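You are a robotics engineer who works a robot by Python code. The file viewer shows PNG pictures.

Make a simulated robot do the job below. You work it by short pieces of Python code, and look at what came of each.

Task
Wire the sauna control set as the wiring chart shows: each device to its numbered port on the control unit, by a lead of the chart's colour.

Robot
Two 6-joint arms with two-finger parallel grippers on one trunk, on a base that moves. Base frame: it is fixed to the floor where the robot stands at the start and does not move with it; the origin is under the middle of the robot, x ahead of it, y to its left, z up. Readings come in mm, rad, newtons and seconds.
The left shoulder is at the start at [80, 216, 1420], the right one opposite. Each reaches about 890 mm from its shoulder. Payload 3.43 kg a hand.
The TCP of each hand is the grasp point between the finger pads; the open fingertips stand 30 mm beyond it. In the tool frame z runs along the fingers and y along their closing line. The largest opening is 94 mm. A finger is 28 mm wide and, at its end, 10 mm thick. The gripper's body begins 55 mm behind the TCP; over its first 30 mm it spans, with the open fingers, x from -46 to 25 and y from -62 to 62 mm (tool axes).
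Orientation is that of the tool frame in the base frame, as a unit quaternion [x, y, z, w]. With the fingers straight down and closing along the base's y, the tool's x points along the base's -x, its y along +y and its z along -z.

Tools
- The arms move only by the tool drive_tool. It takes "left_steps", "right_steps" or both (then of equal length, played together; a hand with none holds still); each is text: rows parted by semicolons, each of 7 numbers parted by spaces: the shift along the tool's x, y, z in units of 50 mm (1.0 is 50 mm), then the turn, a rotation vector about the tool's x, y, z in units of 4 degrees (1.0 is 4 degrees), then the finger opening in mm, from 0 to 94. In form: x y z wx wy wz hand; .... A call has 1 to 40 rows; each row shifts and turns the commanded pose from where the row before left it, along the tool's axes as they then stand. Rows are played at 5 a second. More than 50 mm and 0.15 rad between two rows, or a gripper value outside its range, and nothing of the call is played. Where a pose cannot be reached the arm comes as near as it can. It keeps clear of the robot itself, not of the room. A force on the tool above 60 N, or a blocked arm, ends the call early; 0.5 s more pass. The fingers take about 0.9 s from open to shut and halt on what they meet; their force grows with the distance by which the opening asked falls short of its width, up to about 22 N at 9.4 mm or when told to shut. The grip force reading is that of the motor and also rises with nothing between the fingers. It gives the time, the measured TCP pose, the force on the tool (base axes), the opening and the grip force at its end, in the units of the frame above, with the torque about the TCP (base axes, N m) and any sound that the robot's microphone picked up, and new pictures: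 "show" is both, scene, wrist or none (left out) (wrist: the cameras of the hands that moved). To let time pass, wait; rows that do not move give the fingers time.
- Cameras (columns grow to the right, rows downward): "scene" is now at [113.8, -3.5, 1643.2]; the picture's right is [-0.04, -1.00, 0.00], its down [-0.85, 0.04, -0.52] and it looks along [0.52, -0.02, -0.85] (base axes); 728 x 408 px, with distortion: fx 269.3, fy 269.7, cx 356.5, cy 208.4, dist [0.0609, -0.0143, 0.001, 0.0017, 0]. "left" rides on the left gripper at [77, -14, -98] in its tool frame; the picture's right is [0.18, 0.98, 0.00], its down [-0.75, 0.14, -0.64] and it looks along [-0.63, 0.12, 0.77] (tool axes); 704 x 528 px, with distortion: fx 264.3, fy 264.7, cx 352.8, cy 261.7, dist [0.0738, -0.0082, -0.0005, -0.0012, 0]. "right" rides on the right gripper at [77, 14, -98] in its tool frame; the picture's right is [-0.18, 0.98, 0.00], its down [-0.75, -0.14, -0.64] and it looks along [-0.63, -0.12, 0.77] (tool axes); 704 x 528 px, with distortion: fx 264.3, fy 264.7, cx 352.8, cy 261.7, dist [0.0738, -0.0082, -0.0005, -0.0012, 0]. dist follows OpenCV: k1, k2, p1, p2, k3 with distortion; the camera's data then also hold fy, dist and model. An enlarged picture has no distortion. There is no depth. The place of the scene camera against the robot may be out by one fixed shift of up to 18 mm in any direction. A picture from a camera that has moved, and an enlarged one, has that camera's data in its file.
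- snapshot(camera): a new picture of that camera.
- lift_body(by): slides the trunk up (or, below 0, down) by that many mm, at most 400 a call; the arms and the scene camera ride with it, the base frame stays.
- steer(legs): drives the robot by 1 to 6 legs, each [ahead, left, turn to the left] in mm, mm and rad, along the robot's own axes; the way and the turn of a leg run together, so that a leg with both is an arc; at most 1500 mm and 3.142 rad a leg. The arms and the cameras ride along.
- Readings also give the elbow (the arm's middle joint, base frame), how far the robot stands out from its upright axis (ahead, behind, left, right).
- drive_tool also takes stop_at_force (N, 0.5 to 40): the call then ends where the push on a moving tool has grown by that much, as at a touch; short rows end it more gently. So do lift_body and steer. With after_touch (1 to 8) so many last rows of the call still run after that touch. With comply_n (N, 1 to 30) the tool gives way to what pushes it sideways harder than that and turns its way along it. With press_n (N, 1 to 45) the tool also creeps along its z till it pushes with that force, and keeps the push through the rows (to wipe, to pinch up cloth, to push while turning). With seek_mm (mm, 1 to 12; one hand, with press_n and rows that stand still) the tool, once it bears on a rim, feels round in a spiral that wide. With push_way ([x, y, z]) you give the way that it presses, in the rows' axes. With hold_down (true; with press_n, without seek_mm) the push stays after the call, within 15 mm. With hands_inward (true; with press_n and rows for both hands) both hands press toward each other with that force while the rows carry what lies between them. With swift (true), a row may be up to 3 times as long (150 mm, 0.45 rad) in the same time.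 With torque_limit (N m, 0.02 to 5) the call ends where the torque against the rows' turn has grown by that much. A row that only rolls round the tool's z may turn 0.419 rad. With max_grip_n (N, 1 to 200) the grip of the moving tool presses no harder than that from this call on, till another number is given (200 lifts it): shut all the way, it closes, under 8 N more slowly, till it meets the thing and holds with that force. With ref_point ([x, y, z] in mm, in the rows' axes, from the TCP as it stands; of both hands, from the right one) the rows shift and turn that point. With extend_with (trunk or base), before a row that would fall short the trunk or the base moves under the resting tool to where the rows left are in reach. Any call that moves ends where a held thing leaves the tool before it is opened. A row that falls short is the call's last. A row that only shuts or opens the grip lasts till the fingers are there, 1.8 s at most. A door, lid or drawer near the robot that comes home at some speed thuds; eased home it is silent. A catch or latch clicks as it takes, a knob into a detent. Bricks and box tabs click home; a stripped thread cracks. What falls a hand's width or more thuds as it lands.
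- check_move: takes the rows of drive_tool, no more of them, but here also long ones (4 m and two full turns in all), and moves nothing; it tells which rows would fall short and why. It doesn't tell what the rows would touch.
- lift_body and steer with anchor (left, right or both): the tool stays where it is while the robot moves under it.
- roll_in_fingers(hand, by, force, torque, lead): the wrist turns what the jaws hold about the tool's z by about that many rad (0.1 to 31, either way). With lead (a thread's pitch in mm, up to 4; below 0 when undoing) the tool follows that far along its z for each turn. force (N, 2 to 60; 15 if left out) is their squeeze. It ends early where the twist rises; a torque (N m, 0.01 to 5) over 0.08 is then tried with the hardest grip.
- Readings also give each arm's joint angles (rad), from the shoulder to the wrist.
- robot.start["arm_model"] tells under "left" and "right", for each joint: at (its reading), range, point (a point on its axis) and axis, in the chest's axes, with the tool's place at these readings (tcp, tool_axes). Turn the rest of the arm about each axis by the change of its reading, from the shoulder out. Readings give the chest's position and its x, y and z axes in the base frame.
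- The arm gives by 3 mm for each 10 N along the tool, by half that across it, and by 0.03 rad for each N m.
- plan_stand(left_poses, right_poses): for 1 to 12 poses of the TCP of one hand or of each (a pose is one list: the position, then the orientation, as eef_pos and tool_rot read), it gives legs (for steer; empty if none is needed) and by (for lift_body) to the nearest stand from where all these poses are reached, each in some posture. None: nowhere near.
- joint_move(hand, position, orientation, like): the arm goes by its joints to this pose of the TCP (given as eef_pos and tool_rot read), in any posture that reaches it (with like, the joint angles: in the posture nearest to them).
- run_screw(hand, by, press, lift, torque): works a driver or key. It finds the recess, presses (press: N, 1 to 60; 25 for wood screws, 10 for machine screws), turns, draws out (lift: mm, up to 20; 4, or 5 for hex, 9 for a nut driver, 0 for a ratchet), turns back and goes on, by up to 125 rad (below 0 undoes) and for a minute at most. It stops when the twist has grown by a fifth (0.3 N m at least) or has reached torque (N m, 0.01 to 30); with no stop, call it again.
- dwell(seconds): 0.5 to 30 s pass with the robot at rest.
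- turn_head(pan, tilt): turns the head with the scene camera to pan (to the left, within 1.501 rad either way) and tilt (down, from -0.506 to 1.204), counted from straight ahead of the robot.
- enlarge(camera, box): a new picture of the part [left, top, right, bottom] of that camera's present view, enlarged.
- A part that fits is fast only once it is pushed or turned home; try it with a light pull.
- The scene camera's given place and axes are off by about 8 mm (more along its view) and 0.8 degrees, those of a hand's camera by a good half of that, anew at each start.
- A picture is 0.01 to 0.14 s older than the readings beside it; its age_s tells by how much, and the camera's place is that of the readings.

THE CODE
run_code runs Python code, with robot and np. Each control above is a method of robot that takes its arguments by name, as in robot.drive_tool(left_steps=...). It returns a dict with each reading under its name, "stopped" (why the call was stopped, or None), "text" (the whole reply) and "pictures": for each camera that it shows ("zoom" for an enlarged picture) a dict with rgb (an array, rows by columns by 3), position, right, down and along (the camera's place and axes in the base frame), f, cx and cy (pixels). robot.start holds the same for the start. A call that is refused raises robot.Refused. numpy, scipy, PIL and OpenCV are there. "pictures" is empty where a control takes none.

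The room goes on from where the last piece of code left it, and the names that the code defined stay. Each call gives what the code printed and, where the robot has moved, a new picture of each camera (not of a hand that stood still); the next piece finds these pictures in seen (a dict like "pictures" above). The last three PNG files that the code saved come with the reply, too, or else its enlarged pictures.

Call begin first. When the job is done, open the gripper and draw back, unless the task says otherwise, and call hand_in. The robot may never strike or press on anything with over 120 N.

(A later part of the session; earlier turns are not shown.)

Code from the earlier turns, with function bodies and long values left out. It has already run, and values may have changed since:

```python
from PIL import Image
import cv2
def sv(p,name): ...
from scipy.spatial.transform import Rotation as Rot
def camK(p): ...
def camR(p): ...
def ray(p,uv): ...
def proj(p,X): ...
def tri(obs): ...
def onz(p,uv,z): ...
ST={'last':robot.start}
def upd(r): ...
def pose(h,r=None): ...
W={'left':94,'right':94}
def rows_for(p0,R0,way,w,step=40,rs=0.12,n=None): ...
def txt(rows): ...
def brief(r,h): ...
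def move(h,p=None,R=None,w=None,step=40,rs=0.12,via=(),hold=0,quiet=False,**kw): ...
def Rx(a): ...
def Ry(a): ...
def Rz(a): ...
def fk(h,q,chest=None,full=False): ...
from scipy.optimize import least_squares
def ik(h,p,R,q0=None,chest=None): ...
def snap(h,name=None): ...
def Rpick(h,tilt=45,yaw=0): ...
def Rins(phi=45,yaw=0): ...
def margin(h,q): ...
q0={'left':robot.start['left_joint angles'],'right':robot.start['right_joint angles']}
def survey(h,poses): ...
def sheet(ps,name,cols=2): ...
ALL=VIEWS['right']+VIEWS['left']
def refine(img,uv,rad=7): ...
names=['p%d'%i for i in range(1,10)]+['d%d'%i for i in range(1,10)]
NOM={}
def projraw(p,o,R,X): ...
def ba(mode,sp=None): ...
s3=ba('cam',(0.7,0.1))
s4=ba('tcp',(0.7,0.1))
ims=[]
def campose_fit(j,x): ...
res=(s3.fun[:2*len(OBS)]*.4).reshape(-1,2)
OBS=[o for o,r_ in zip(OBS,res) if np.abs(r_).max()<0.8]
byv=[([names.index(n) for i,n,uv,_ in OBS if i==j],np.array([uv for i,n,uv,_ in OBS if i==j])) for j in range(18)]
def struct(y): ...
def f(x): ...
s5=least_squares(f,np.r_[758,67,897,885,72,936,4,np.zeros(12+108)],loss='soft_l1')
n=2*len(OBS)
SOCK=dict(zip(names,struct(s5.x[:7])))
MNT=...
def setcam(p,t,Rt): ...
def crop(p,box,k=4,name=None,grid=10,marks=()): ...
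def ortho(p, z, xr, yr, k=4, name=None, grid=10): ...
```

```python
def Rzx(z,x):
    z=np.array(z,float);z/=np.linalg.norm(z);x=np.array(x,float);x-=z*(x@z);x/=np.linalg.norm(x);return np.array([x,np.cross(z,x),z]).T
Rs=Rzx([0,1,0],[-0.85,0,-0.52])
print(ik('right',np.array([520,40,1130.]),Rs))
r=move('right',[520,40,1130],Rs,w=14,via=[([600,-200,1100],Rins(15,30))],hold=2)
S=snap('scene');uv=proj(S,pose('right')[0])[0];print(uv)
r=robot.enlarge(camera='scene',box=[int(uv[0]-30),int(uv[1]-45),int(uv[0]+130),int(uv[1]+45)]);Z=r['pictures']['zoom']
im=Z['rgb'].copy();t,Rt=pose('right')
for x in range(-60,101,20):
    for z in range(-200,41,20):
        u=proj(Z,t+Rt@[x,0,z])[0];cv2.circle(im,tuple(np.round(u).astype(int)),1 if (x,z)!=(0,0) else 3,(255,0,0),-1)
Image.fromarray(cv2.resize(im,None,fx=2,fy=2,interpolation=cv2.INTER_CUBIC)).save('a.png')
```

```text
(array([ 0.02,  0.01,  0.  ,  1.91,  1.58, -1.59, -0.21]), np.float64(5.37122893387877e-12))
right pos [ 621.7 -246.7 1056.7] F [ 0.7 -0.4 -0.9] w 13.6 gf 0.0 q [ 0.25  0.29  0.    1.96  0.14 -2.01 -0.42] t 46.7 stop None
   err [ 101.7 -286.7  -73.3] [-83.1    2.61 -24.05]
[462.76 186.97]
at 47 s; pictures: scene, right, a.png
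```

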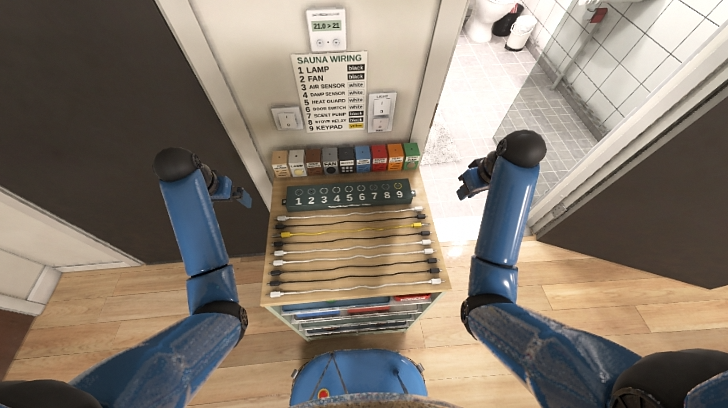

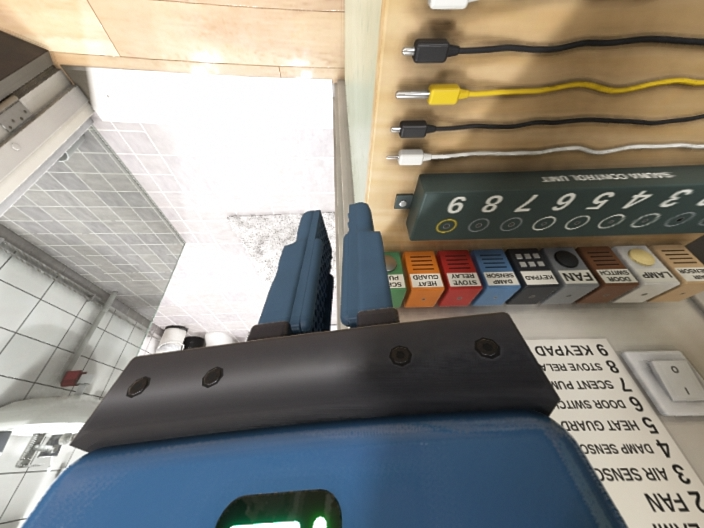

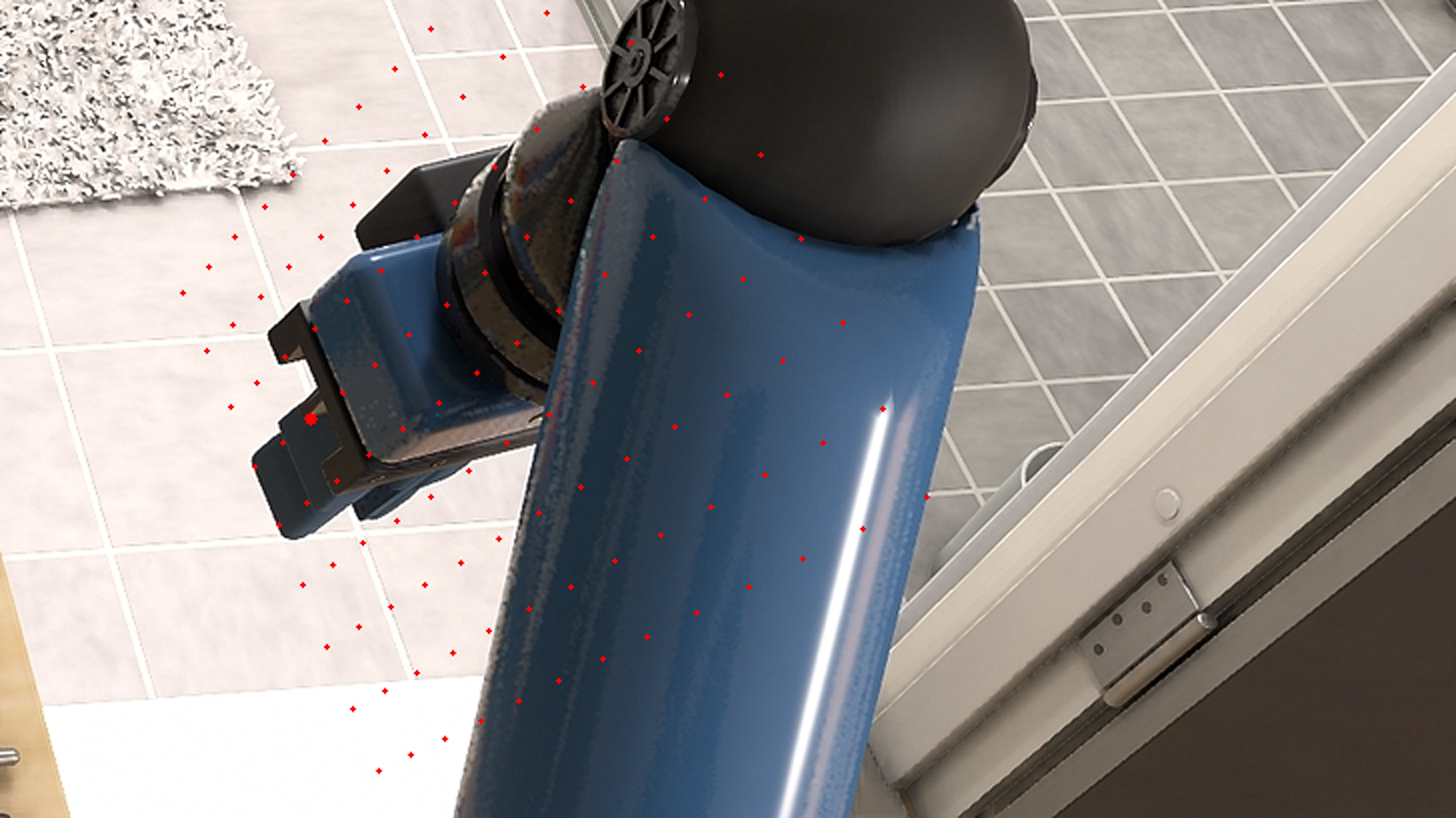

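```python
print(ST['last']['text'][:400])
def checkpath(h,way,p0=None,R0=None,q=None,chest=None,verbose=True):
    if p0 is None: p0,R0=pose(h)
    q=np.array(ST['last'][h+'_joint angles']) if q is None else q;worst=9;we=0;jump=0
    for p1,R1 in way:
        p1=np.array(p1,float);rv=Rot.from_matrix(R0.T@R1).as_rotvec()
        k=max(1,int(np.ceil(max(np.linalg.norm(p1-p0)/50,np.linalg.norm(rv)/.2))))
        for i in range(1,k+1):
            q2,e=ik(h,p0+(p1-p0)*i/k,R0@Rot.from_rotvec(rv*i/k).as_matrix(),q,chest);jump=max(jump,np.abs(q2-q).max());q=q2
            worst=min(worst,margin(h,q));we=max(we,e)
        p0,R0=p1,R1
    ok=we<2 and worst>0.015 and jump<0.7
    if verbose and not ok: print('PATH BAD',h,'err',round(we,1),'margin',round(worst,3),'jump',round(jump,2),q)
    return ok
def go(h,p=None,R=None,via=(),**kw):
    p0,R0=pose(h);p=p0 if p is None else p;R=R0 if R is None else R
    if not checkpath(h,list(via)+[(p,R)]): raise RuntimeError('path')
    r=move(h,p,R,via=via,**kw)
    if not r['stopped'] and np.linalg.norm(pose(h)[0]-np.array(p))>8 and 'stop_at_force' not in kw: print(r['text'][:300]); raise RuntimeError('short')
    return r
r=go('right',[520,40,1130],Rs,w=14,via=[([620,-220,1060],Rins(45,30))],hold=2)
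S=snap('scene');uv=proj(S,pose('right')[0])[0];print(uv)
r=robot.enlarge(camera='scene',box=[int(uv[0]-30),int(uv[1]-35),int(uv[0]+130),int(uv[1]+55)]);Z=r['pictures']['zoom']
im=Z['rgb'].copy();t,Rt=pose('right')
for x in range(-60,101,20):
    for z in range(-200,41,20):
        u=proj(Z,t+Rt@[x,0,z])[0];cv2.circle(im,tuple(np.round(u).astype(int)),1 if (x,z)!=(0,0) else 3,(255,0,0),-1)
Image.fromarray(cv2.resize(im,None,fx=2,fy=2,interpolation=cv2.INTER_CUBIC)).save('a.png')
```

```text
clock: 46.7
left_eef_pos: [640.5, 399.8, 1021.1]
left_tool_rot: [0.002, 0.992, 0.0, 0.128]
left_wrist_force: [-0.2, -0.7, 0.3]
left_wrist_torque: [-0.01, -0.01, 0.02]
left_width: 94.3
left_gripper_force: 0.0
left_joint angles: [0.297, 0.312, 0.0, 1.805, 0.08, -1.871, -0.271]
left_elbow: [312.9, 318.3, 1084.8]
right_eef_pos: [621.7, -246.7, 1056.7]
right_tool_rot: [-0.122, 0.984, 0.015, 0.129]
righ
right pos [ 521.1   39.2 1128.3] F [-0.3  0.1 -0.5] w 13.6 gf 0.0 q [ 0.02  0.    0.    1.91  1.58 -1.59 -0.21] t 50.7 stop None
   err [ 1.1 -0.8 -1.7] [-0.13 -0.31 -0.12]
[356.87 208.72]
at 51 s; pictures: scene, right, a.png
```

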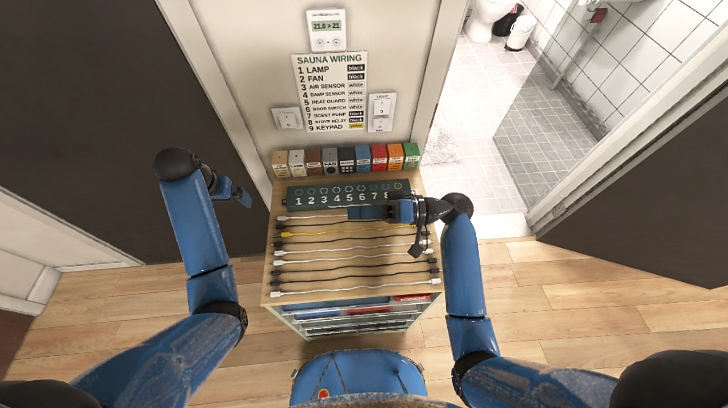

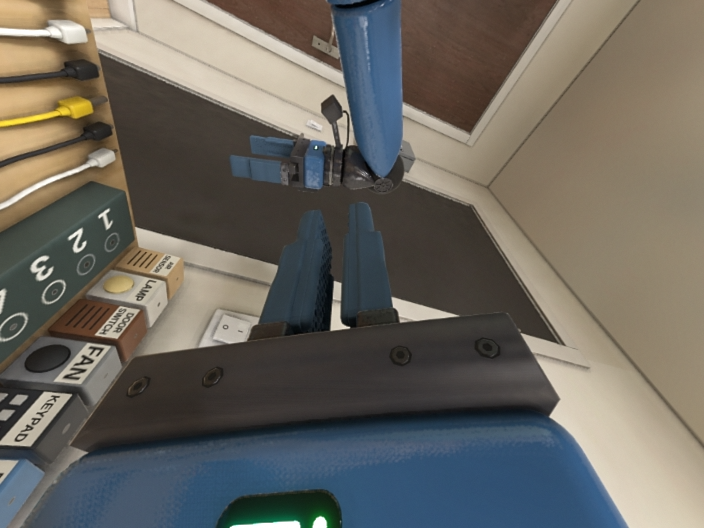

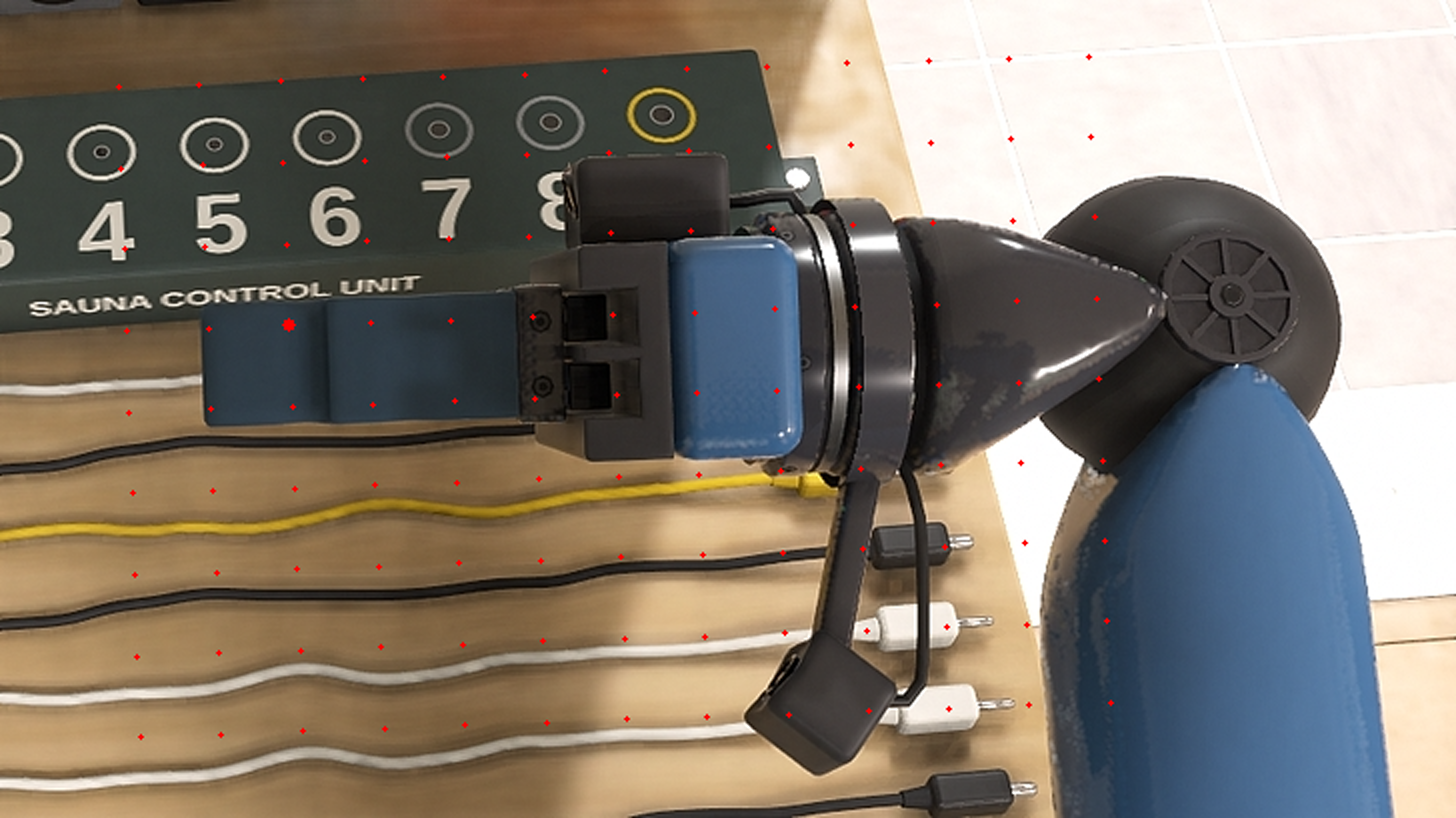

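```python
sheet([ortho(ALL[4],896.4,(680,920),(-190,-60)),ortho(ALL[13],896.4,(680,920),(200,330))],'a.png',2)
sheet([ortho(ALL[4],935.4,(820,960),(-200,-70)),ortho(ALL[13],935.4,(820,960),(210,340))],'b.png',2)
C=np.array([-14,0,30.])
ch0=np.array(ST['last']['chest position'])
for dz in (0,40,80):
  for t in (50,55):
    for h,y in (('left',280),('right',-156)):
        for x in (440,690):
            R=Rpick(h,t,2.3);p=np.array([x,y,864.])-R@C
            q,e=ik(h,p,R,q0[h],ch0+[0,0,dz]);q2,e2=ik(h,p+[0,0,70],R,q0[h],ch0+[0,0,dz]);print(dz,t,h,x,q,round(e,1),round(margin(h,q),2),round(e2,1),round(margin(h,q2),2))
```

```text
0 50 left 440 [-0.53 -0.1   0.    1.69 -0.79 -2.01 -1.2 ] 0.9 0.0 30.2 0.0
0 50 left 690 [-0.3   0.72  0.    0.48 -0.81 -1.58 -1.08] 0.0 0.43 0.0 0.2
0 50 right 440 [-0.59 -0.11  0.    1.7  -0.8  -2.   -1.22] 0.0 0.01 26.8 0.0
0 50 right 690 [-0.33  0.66  0.    0.61 -0.82 -1.59 -1.16] 0.0 0.42 0.0 0.22
0 55 left 440 [-0.56 -0.08  0.    1.62 -0.86 -2.01 -1.17] 6.2 0.0 33.9 0.0
0 55 left 690 [-0.32  0.83  0.    0.22 -0.87 -1.52 -0.95] 4.8 0.18 0.0 0.21
0 55 right 440 [-0.62 -0.09  0.    1.63 -0.86 -2.01 -1.19] 2.9 0.0 30.4 0.0
0 55 right 690 [-0.35  0.78  0.    0.31 -0.89 -1.53 -1.01] 0.0 0.28 0.0 0.22
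40 50 left 440 [-0.53 -0.08  0.    1.54 -0.76 -1.92 -1.1 ] 0.0 0.09 14.0 0.0
40 50 left 690 [-0.29  0.8   0.    0.22 -0.81 -1.4  -0.94] 12.8 0.18 0.0 0.31
40 50 right 440 [-0.59 -0.09  0.    1.56 -0.77 -1.91 -1.12] 0.0 0.1 10.8 0.0
40 50 right 690 [-0.33  0.79  0.    0.22 -0.84 -1.38 -0.97] 7.9 0.18 0.0 0.32
40 55 left 440 [-0.56 -0.05  0.    1.46 -0.81 -1.95 -1.07] 0.0 0.06 18.8 0.0
40 55 left 690 [-0.32  0.79  0.    0.22 -0.87 -1.43 -0.92] 22.1 0.18 0.0 0.33
40 55 right 440 [-0.62 -0.06  0.    1.47 -0.82 -1.94 -1.08] 0.0 0.07 15.4 0.0
40 55 right 690 [-0.35  0.78  0.    0.22 -0.9  -1.41 -0.93] 16.9 0.18 0.0 0.33
80 50 left 440 [-0.53 -0.04  0.    1.38 -0.73 -1.82 -1.01] 0.0 0.18 0.0 0.02
80 50 left 690 [-0.29  0.75  0.    0.22 -0.81 -1.3  -0.91] 31.0 0.18 0.0 0.21
80 50 right 440 [-0.59 -0.06  0.    1.39 -0.74 -1.81 -1.03] 0.0 0.2 0.0 0.03
80 50 right 690 [-0.32  0.75  0.    0.22 -0.84 -1.29 -0.94] 26.3 0.18 0.0 0.46
80 55 left 440 [-0.56 -0.01  0.    1.28 -0.78 -1.85 -0.96] 0.0 0.15 1.7 0.0
80 55 left 690 [-0.31  0.74  0.    0.22 -0.87 -1.33 -0.89] 40.5 0.18 9.0 0.18
80 55 right 440 [-0.62 -0.02  0.    1.3  -0.79 -1.84 -0.98] 0.0 0.17 0.0 0.01
80 55 right 690 [-0.34  0.73  0.    0.22 -0.9  -1.31 -0.9 ] 35.6 0.18 3.7 0.18
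at 51 s; pictures: a.png, b.png
```

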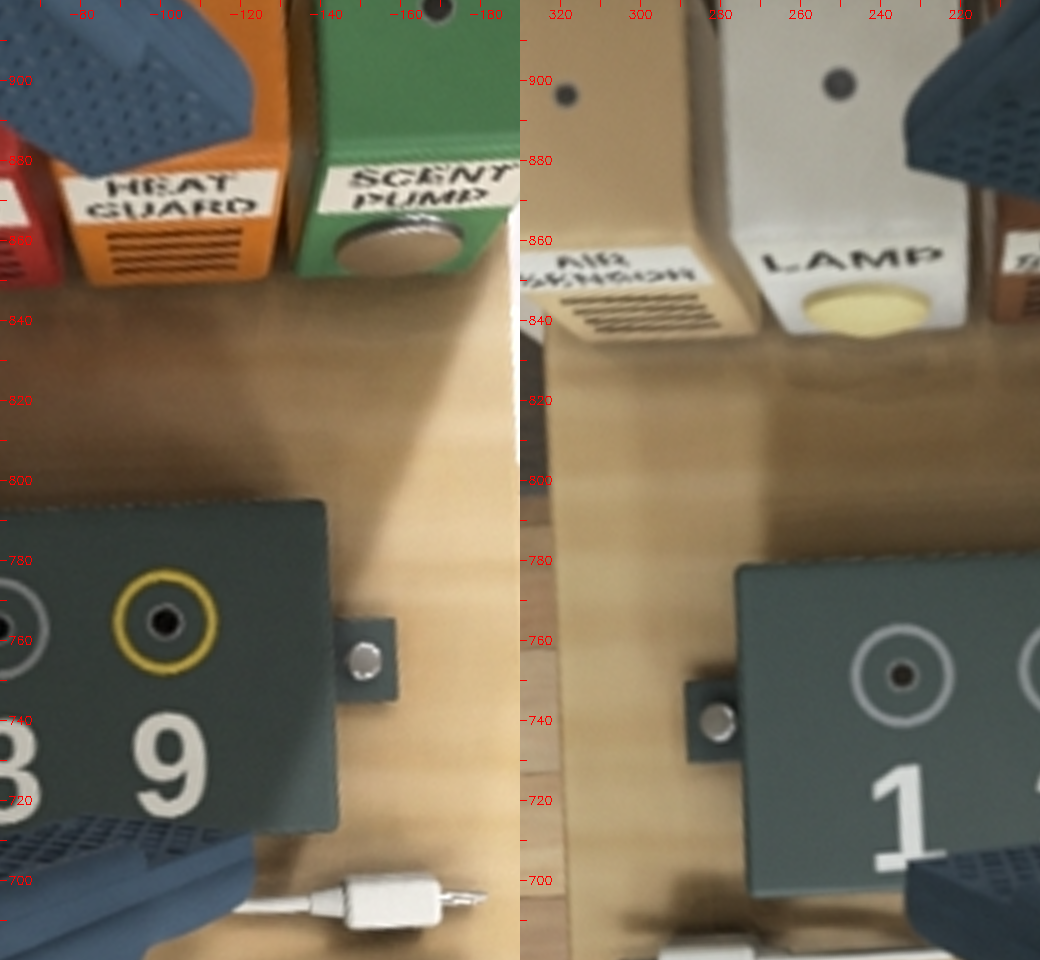

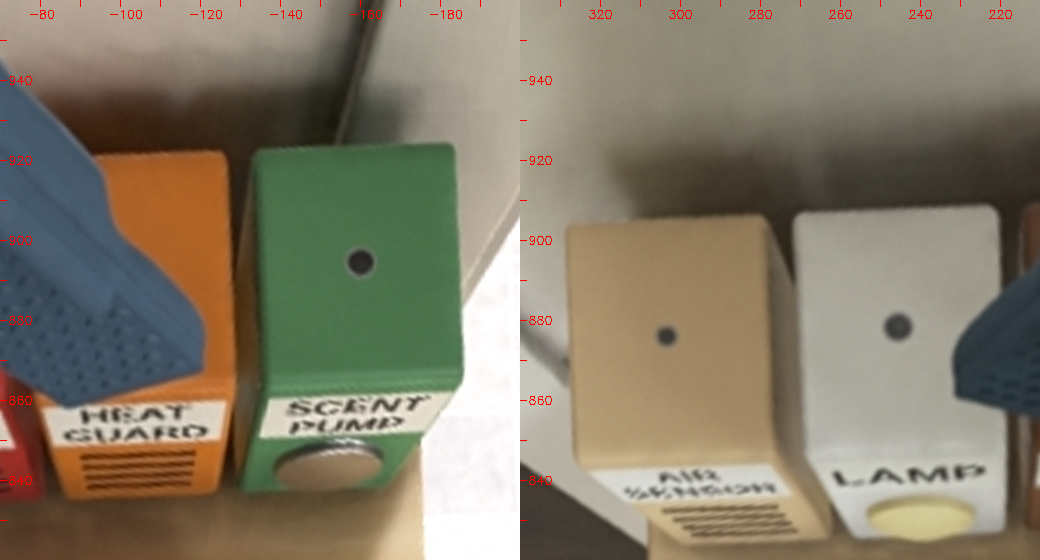

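```python
def fuse(p,h):
    t,Rt=pose(h);p['hand']=h
    Rc=camR(p)@NOM[h][1].T
    Rm=Rot.from_matrix([Rt,Rc]).mean([.6,.4]).as_matrix()
    tc=np.array(p['position'])-Rm@NOM[h][0]
    setcam(p,.6*t+.4*tc,Rm);return p
def snap(h,name=None):
    p=robot.snapshot(camera=h)['pictures'][h]
    if h!='scene': fuse(p,h)
    if name: sv(p,name)
    return p
def zoom(h,X,half=60,p=None):
    p=p or snap(h);u=proj(p,X)[0];H,Wd=p['rgb'].shape[:2];hx=half*Wd/H
    u=np.clip(u,[hx,half],[Wd-hx-1,H-half-1])
    z=robot.enlarge(camera=h,box=[int(u[0]-hx),int(u[1]-half),int(u[0]+hx),int(u[1]+half)])['pictures']['zoom']
    for k in ('position','right','down','along','T','RT','hand'):
        if k in p: z[k]=p[k]
    return z
YAW=2.3
def pickpose(h,xy,dz=0,t=50,yaw=YAW):
    R=Rpick(h,t,yaw);return np.array([xy[0],xy[1],864.+dz])-R@C,R
go('right',[640,-260,1030],Rins(40),via=[([600,-200,1080],Rins(45,30))],w=20)
r=upd(robot.lift_body(by=-30));print(r['chest position'])
p,R=pickpose('left',(669.5,283),50)
go('left',p,R,w=20,via=[([670,330,1010],Rpick('left',35,20))],hold=2)
PL=snap('left');Z=zoom('left',[669,288,869],70,PL)
ortho(Z,869,(630,710),(240,330),10,'a.png',5)
```

```text
right pos [ 639.  -262.4 1029.3] F [ 0.  -0.6 -0.5] w 20.0 gf 0.1 q [ 0.3   0.06  0.    2.04  0.2  -1.43 -0.26] t 54.2 stop None
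   err [-1.  -2.4 -0.7] [0.47 0.23 0.05]
[91.4, 56.1, 1390.3]
PATH BAD left err 24.3 margin 0.0 jump 0.15 [-0.31  0.51  0.    1.12 -0.86 -1.87 -1.39]
Traceback (most recent call last):
  File "code18", line 26, in <module>
    go('left',p,R,w=20,via=[([670,330,1010],Rpick('left',35,20))],hold=2)
    ~~^^^^^^^^^^^^^^^^^^^^^^^^^^^^^^^^^^^^^^^^^^^^^^^^^^^^^^^^^^^^^^^^^^^
  File "code16", line 18, in go
    if not checkpath(h,list(via)+[(p,R)]): raise RuntimeError('path')
                                           ^^^^^^^^^^^^^^^^^^^^^^^^^^
RuntimeError: path
at 55 s; pictures: scene, right, left
```

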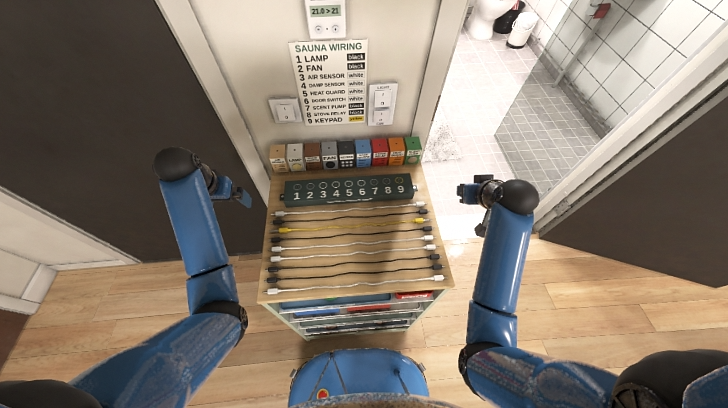

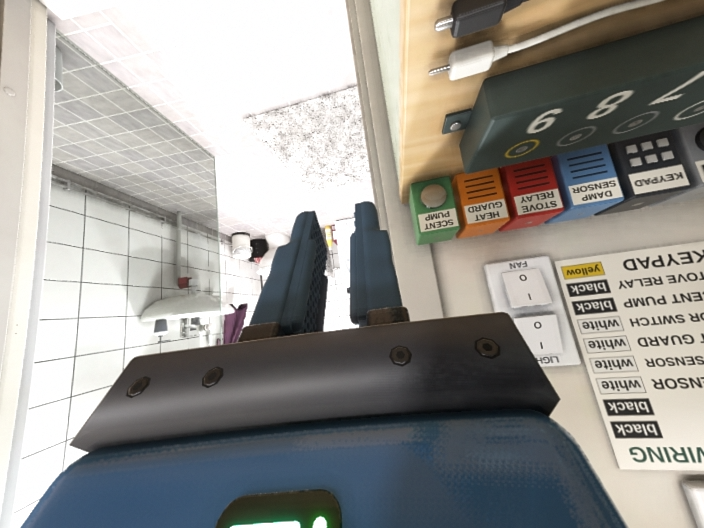

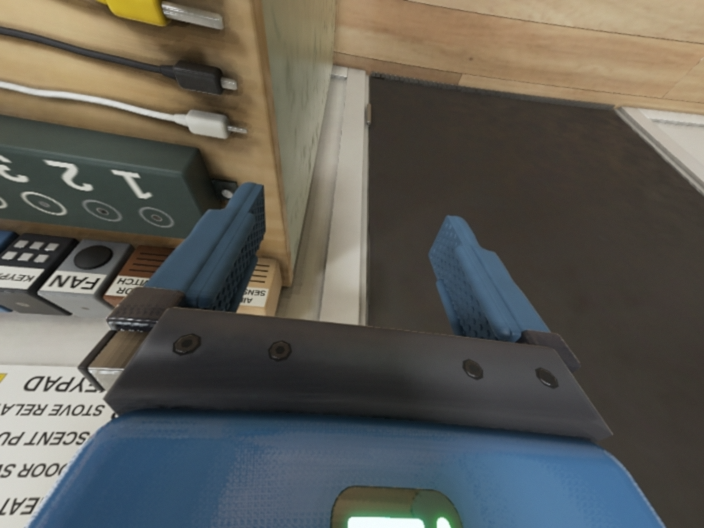

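```python
p,R=pickpose('left',(669.5,283),50)
go('left',p,R,w=20,via=[([670,340,990],Rins(35,0))],hold=2)
PL=snap('left');Z=zoom('left',[669,288,869],70,PL)
ortho(Z,869,(630,710),(240,330),10,'a.png',5)
```

```text
left pos [669.1 268.5 944.3] F [ 1.  -0.5  0.2] w 20.5 gf 0.2 q [-0.31  0.51  0.    1.12 -0.86 -1.88 -1.39] t 59.8 stop None
   err [-0.96 -0.53  0.29] [ 0.05 -0.19  0.03]
at 60 s; pictures: scene, left, a.png
```

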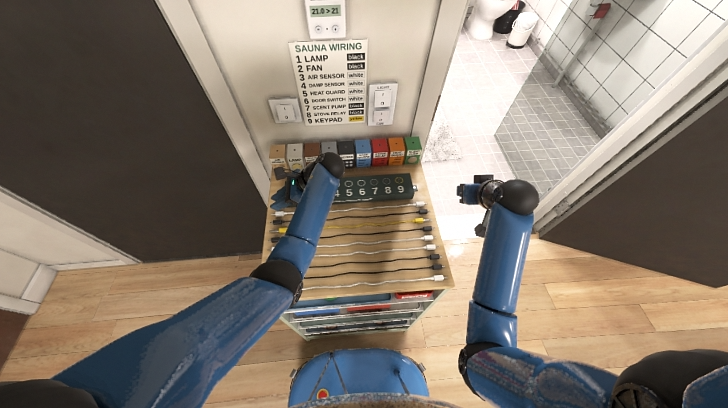

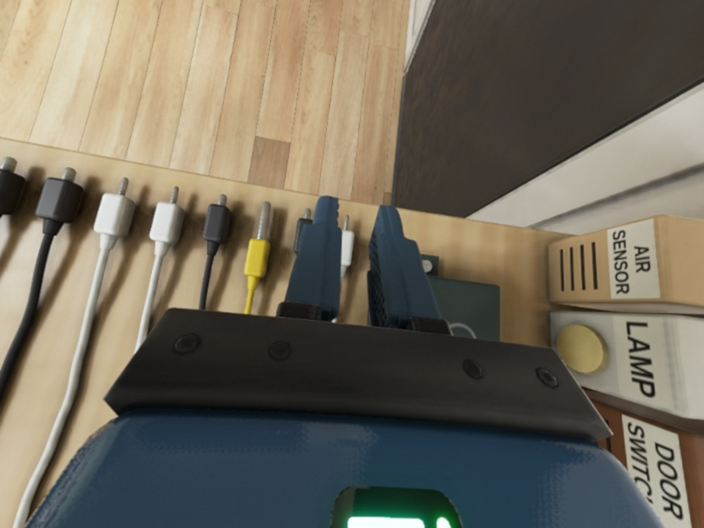

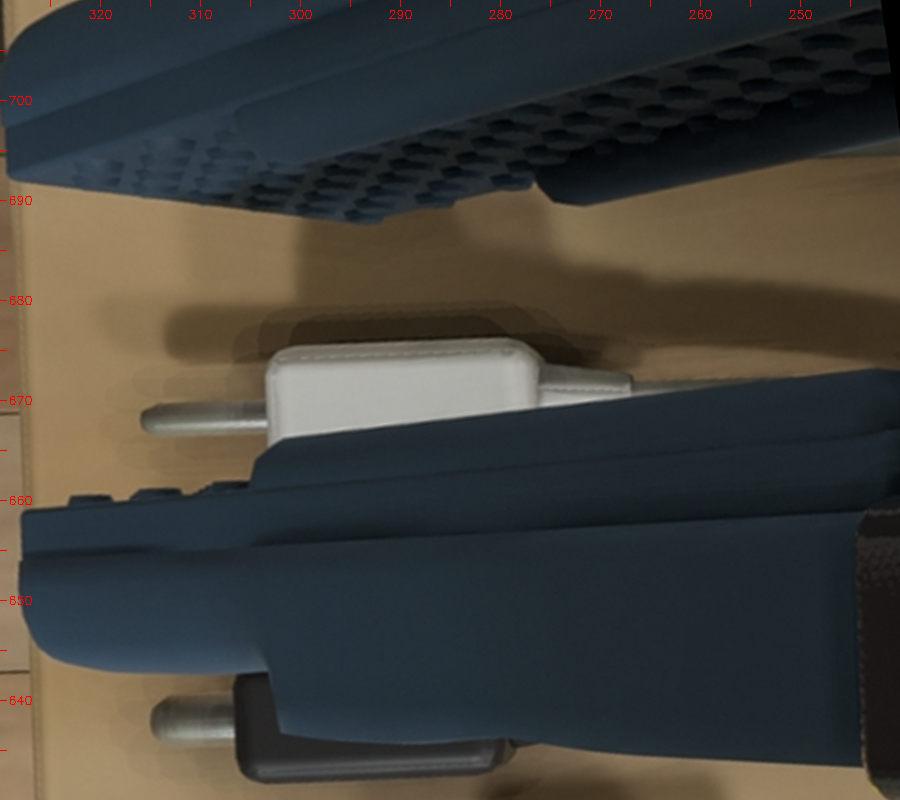

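```python
p,R=pickpose('left',(669.0,282.8),14,yaw=YAW-1)
go('left',p,R,w=19,stop_at_force=4)
p,R=pickpose('left',(669.0,282.8),-5,yaw=YAW-1)
r=go('left',p,R,step=1.5,stop_at_force=2.5)
t,Rt=pose('left');print('corner',t+Rt@C);print(r['text'][:200])
PL=snap('left');Z=zoom('left',[669,288,869],70,PL)
ortho(Z,869,(630,710),(240,330),10,'a.png',5)
```

```text
left pos [667.8 267.7 906.7] F [-0.2  0.1  0.5] w 19.2 gf 0.0 q [-0.31  0.52  0.    1.   -0.83 -1.78 -1.31] t 61.7 stop None
   err [-1.52 -1.12 -1.31] [-0.24 -0.    0.04]
left pos [670.2 270.3 899.4] F [0.2 0.4 0.1] w 19.2 gf 0.0 q [-0.31  0.53  0.    0.96 -0.83 -1.76 -1.29] t 63.7 stop stopped in row 7 (left hand): the force on the tool changed by as much as was asked; the commanded pose now lies on the row's line, as far along as the tool got
   err [ 0.88  1.48 10.39] [-0.17  0.    0.22]
corner [669.83 284.19 869.35]
clock: 63.7
left_eef_pos: [670.2, 270.3, 899.4]
left_tool_rot: [0.633, 0.65, 0.294, -0.302]
left_wrist_force: [0.2, 0.4, 0.1]
left_wrist_torque: [0.01, -0.02, 0.01]
left_width: 19.2
left_gripper_force
at 64 s; pictures: scene, left, a.png
```

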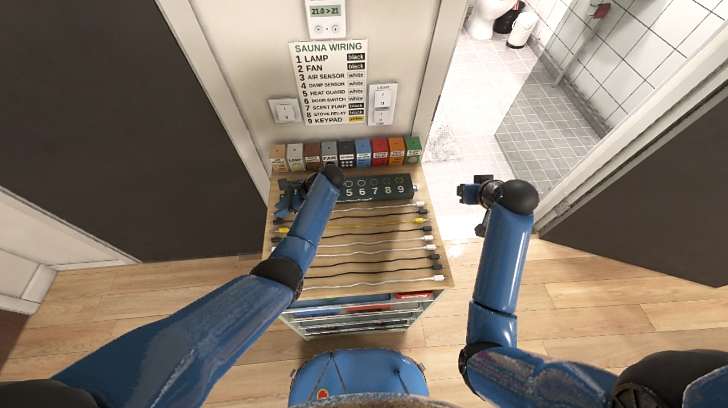

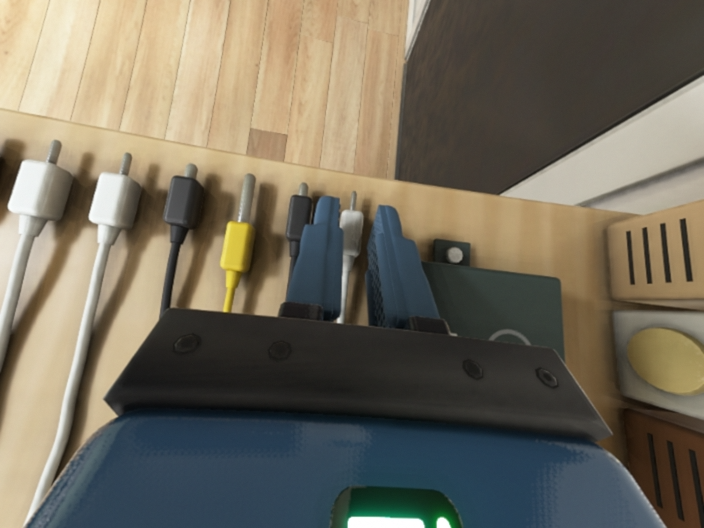

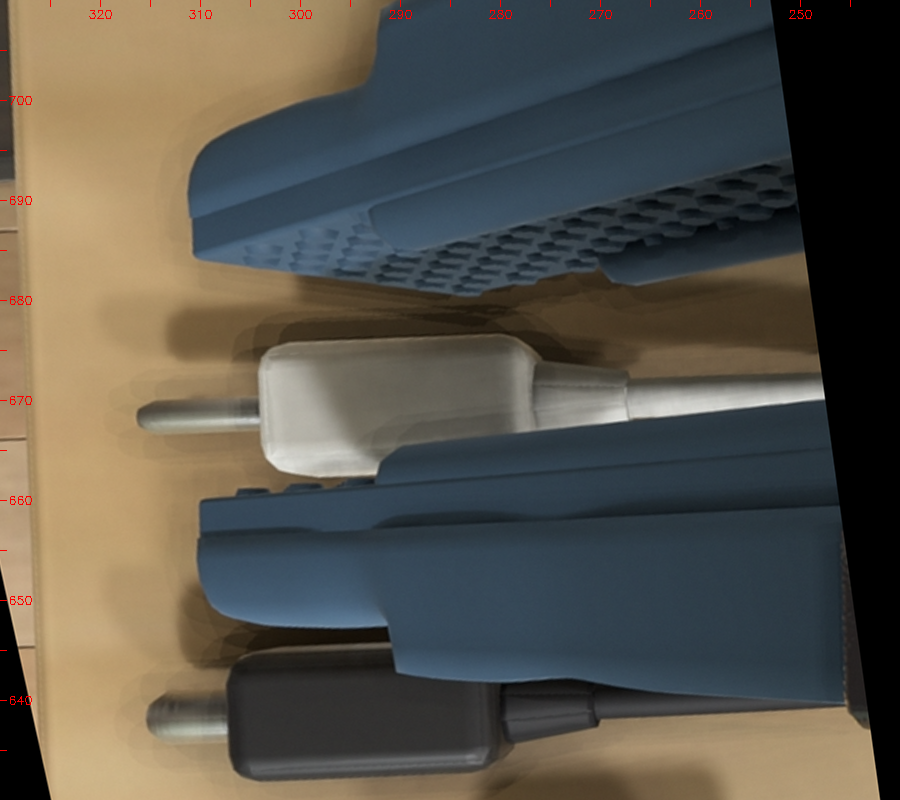

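```python
print(r['text'])
t,Rt=pose('left')
r=move('left',t+[0,0,-10],Rt,step=1,stop_at_force=4)
t,Rt=pose('left');print('corner',t+Rt@C, r['left_wrist_torque'])
```

```text
clock: 63.7
left_eef_pos: [670.2, 270.3, 899.4]
left_tool_rot: [0.633, 0.65, 0.294, -0.302]
left_wrist_force: [0.2, 0.4, 0.1]
left_wrist_torque: [0.01, -0.02, 0.01]
left_width: 19.2
left_gripper_force: 0.0
left_joint angles: [-0.307, 0.527, 0.0, 0.96, -0.826, -1.765, -1.288]
left_elbow: [373.0, 209.7, 1097.4]
right_eef_pos: [638.7, -261.9, 999.4]
right_tool_rot: [0.001, 0.94, 0.003, 0.341]
right_wrist_force: [0.5, -0.3, 0.6]
right_wrist_torque: [-0.02, 0.02, -0.02]
right_width: 20.0
right_gripper_force: 0.1
right_joint angles: [0.3, 0.056, 0.0, 2.035, 0.197, -1.422, -0.258]
right_elbow: [224.9, -175.9, 1032.3]
left joints allow a turn about the tool's z of: [1.571, -4.189]
trunk travel left (down, up): [-722.0, 118.0]
robot x, y, heading: [91.6, 58.7, -0.0]
stands out: [630.0, 396.0, 358.0, 367.0]
chest position: [90.8, 56.3, 1390.1]
chest axes: [[1.0, 0.002, 0.0001], [-0.002, 1.0, 0.0], [-0.0001, 0.0, 1.0]]
head pan, tilt: [-0.042, 1.018]
stopped in row 7 (left hand): the force on the tool changed by as much as was asked; the commanded pose now lies on the row's line, as far along as the tool got
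left pos [669.7 269.2 895.7] F [-1.   0.4 -0.8] w 18.8 gf 0.0 q [-0.31  0.53  0.    0.94 -0.82 -1.75 -1.28] t 65.6 stop stopped in row 7 (left hand): the force on the tool changed by as much as was asked; the commanded pose now lies on the row's line, as far along as the tool got
   err [-0.5 -1.1  6.3] [-0.07 -0.01 -0.18]
corner [669.37 283.05 865.63] [0.0, 0.03, -0.02]
at 66 s; pictures: scene, left
```

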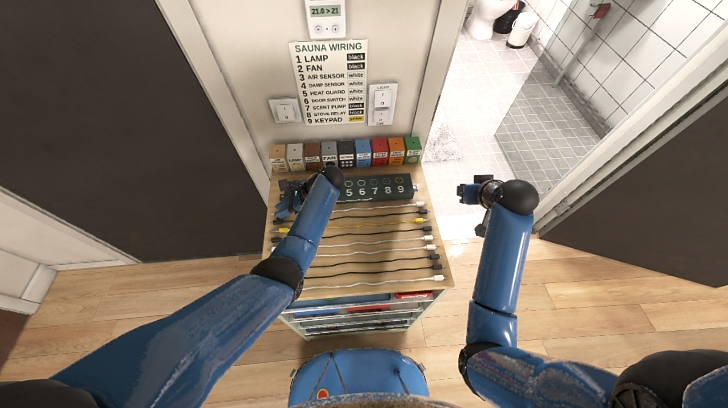

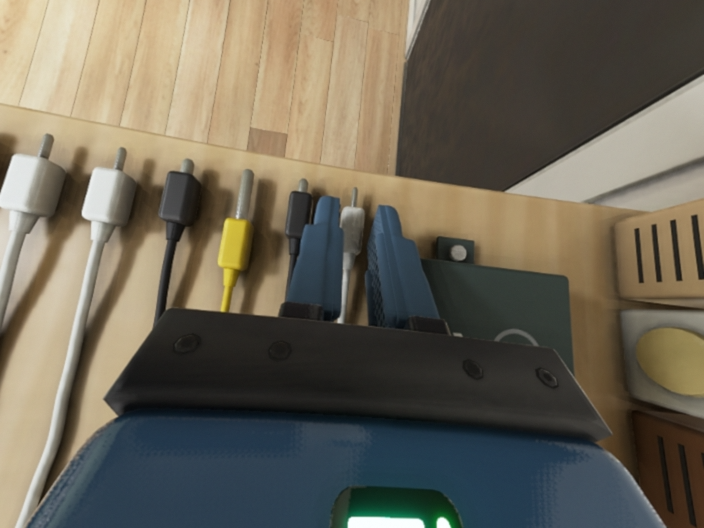

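```python
def rel(h,d,w=None,hold=3,n=1,rv=(0,0,0),**kw):
    t,Rt=pose(h)
    if w is not None: W[h]=w
    rows=[list(Rt.T@np.array(d,float)/50/n)+list(Rt.T@np.array(rv,float)/4/n)+[W[h]]]*n+[[0]*6+[W[h]]]*hold
    return upd(robot.drive_tool(**{h+'_steps':txt(rows)},**kw))
for i in range(5):
    r=rel('left',[0,0,-1],hold=4);t,Rt=pose('left');print(t+Rt@C,r['left_wrist_force'],r['left_wrist_torque'])
    if r['left_wrist_force'][2]>2: break
```

```text
[669.72 283.4  865.25] [-3.5, -1.0, 2.5] [-0.01, -0.07, 0.04]
at 67 s; pictures: scene
```

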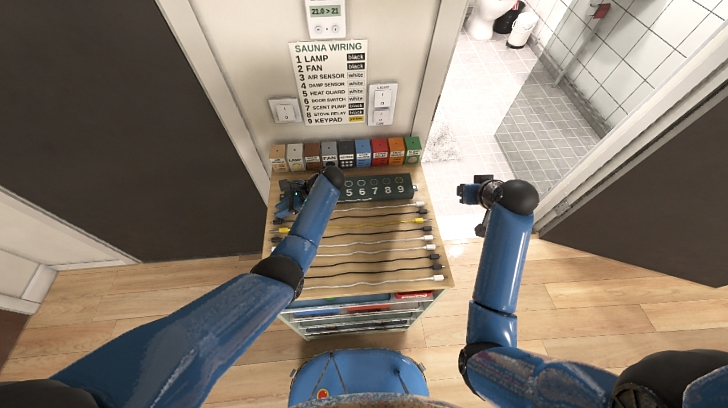

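```python
r=rel('left',[-1,0,1],w=15.5,hold=5);t,Rt=pose('left');print(t+Rt@C,r['left_wrist_force'],r['left_width'])
for i in range(7):
    r=rel('left',[0,0,-1],hold=4);t,Rt=pose('left');print(t+Rt@C,r['left_wrist_force'],r['left_wrist_torque'])
    if r['left_wrist_force'][2]>2: break
PL=snap('left');Z=zoom('left',[669,288,869],60,PL)
ortho(Z,869,(630,710),(240,330),10,'a.png',5)
```

```text
[669.77 283.34 865.87] [-0.4, 0.2, 0.4] 15.1
[669.27 283.64 864.77] [-0.2, 0.1, -1.2] [0.02, 0.01, 0.02]
[670.07 281.64 862.37] [-0.2, 0.1, 0.4] [0.0, 0.01, 0.01]
[669.97 281.64 862.37] [-0.5, 0.4, -0.5] [-0.02, 0.0, 0.02]
[669.57 282.84 862.47] [0.2, -0.1, 0.0] [-0.01, -0.01, 0.0]
[670.37 283.64 862.37] [0.1, 0.1, 0.4] [0.02, -0.03, -0.02]
[668.97 281.94 861.07] [0.3, -1.0, 1.4] [0.06, -0.02, 0.0]
[668.97 281.74 860.97] [0.3, 3.4, 2.8] [0.1, 0.05, -0.02]
at 76 s; pictures: scene, left, a.png
```

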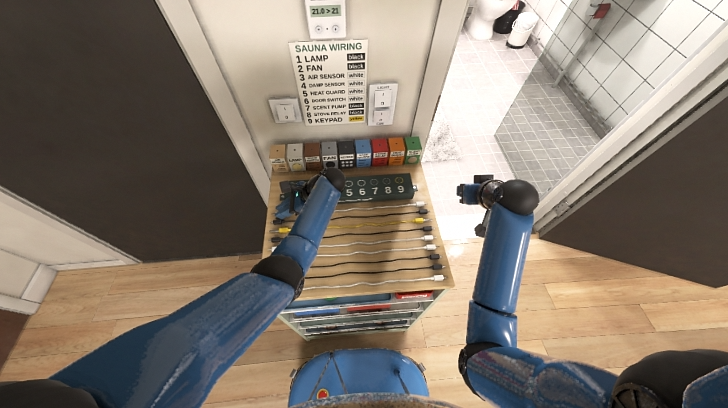

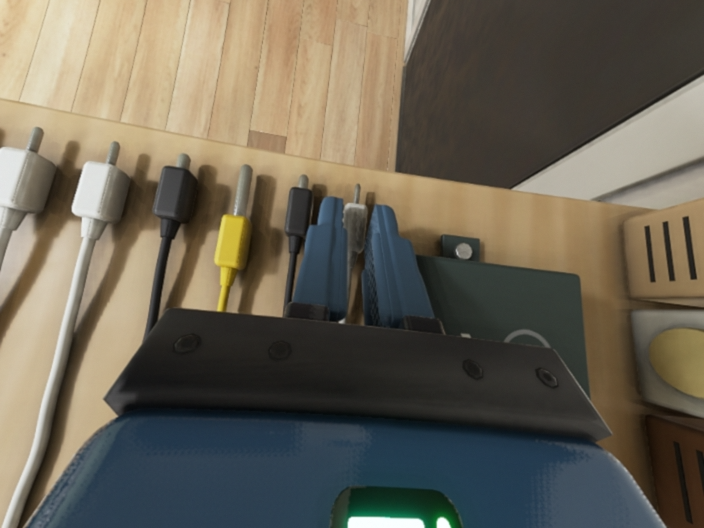

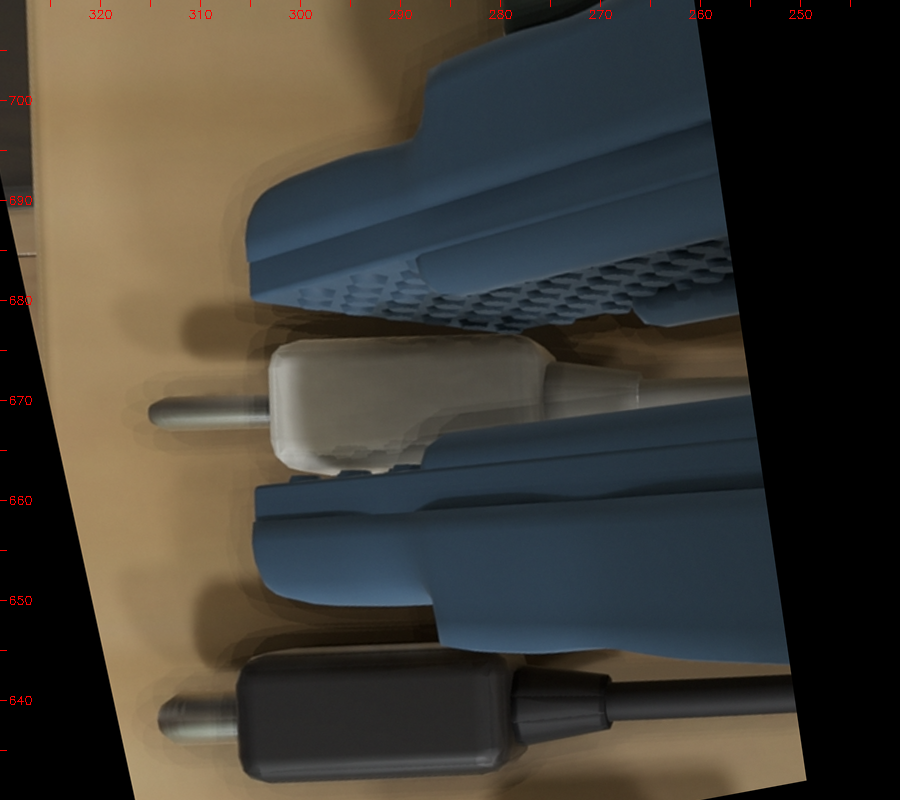

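```python
r=rel('left',[0,0.5,2],hold=2)
r=rel('left',[0,0,0],w=0,hold=5);t,Rt=pose('left');brief(r,'left');print(t+Rt@C)
PL=snap('left');ZL0=zoom('left',[669,288,868],50,PL)
ortho(ZL0,868,(640,700),(255,325),12,'a.png',5);sv(ZL0,'b.png')
```

```text
left pos [669.5 267.6 890.3] F [-0.5 -0.6  0.4] w 12.1 gf 21.9 q [-0.31  0.54  0.    0.92 -0.83 -1.74 -1.26] t 78.1 stop None
[669.22 281.6  860.3 ]
at 78 s; pictures: scene, left, a.png, b.png
```

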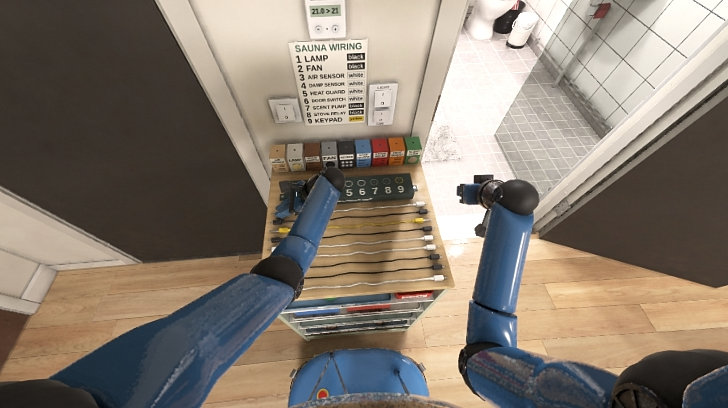

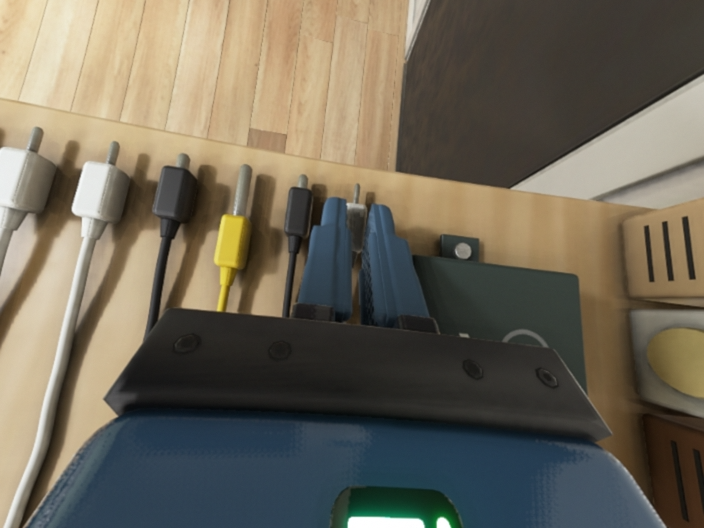

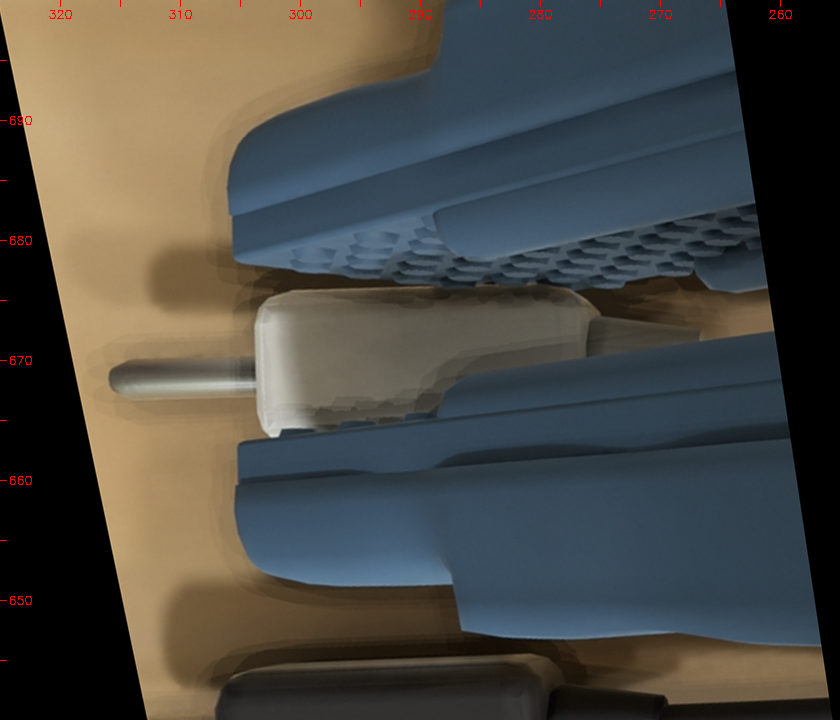

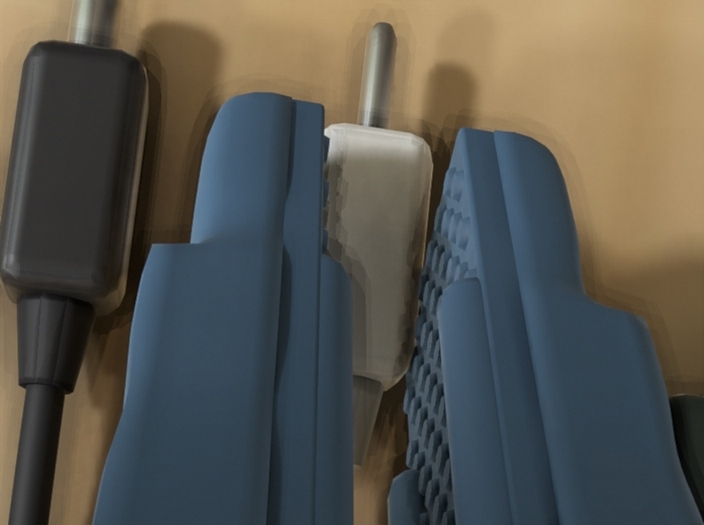

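```python
HELD={}
def sethold(h,Z,tip,dirw):
    HELD[h]=dict(tip=Z['RT'].T@(np.array(tip,float)-Z['T']),d=Z['RT'].T@np.array(dirw,float)/np.linalg.norm(dirw));print(HELD[h])
sethold('left',ZL0,[668.4,316,868],[-np.sin(np.radians(1.3)),1,0])
def tippose(h,tip,R): return np.array(tip,float)-R@HELD[h]['tip'],R
def tipnow(h):
    t,R=pose(h);return t+R@HELD[h]['tip'],R@HELD[h]['d']
t,Rt=pose('left')
go('left',t+[-2,-4,25],Rt,step=10)
p,R=tippose('left',[660,262,900],Rpick('left',10,YAW))
go('left',p,R,step=20,rs=0.1,hold=2)
PL=snap('left');ZL1=zoom('left',pose('left')[0]+pose('left')[1]@(ZL0['RT'].T@(np.array([669,288,868])-ZL0['T'])),50,PL);sv(ZL1,'b.png')
r=robot.enlarge(camera='scene',box=[255,150,455,262]);sv(r['pictures']['zoom'],'a.png')
```

```text
{'tip': array([13.4 , -0.04, 50.99]), 'd': array([0.64, 0.  , 0.77])}
left pos [667.9 264.8 915.8] F [-0.4 -1.2 -0.3] w 12.1 gf 21.5 q [-0.32  0.51  0.    1.03 -0.84 -1.81 -1.33] t 79.1 stop None
   err [0.4 1.2 0.5] [0. 0. 0.]
left pos [660.1 239.7 948.3] F [ 0.1  0.3 -0.1] w 12.1 gf 22.2 q [-0.14  0.43  0.    1.49 -0.19 -1.95 -1.46] t 80.9 stop None
   err [-0.82 -0.27  0.41] [ 0.22  0.31 -0.16]
at 81 s; pictures: scene, left, b.png, a.png
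```

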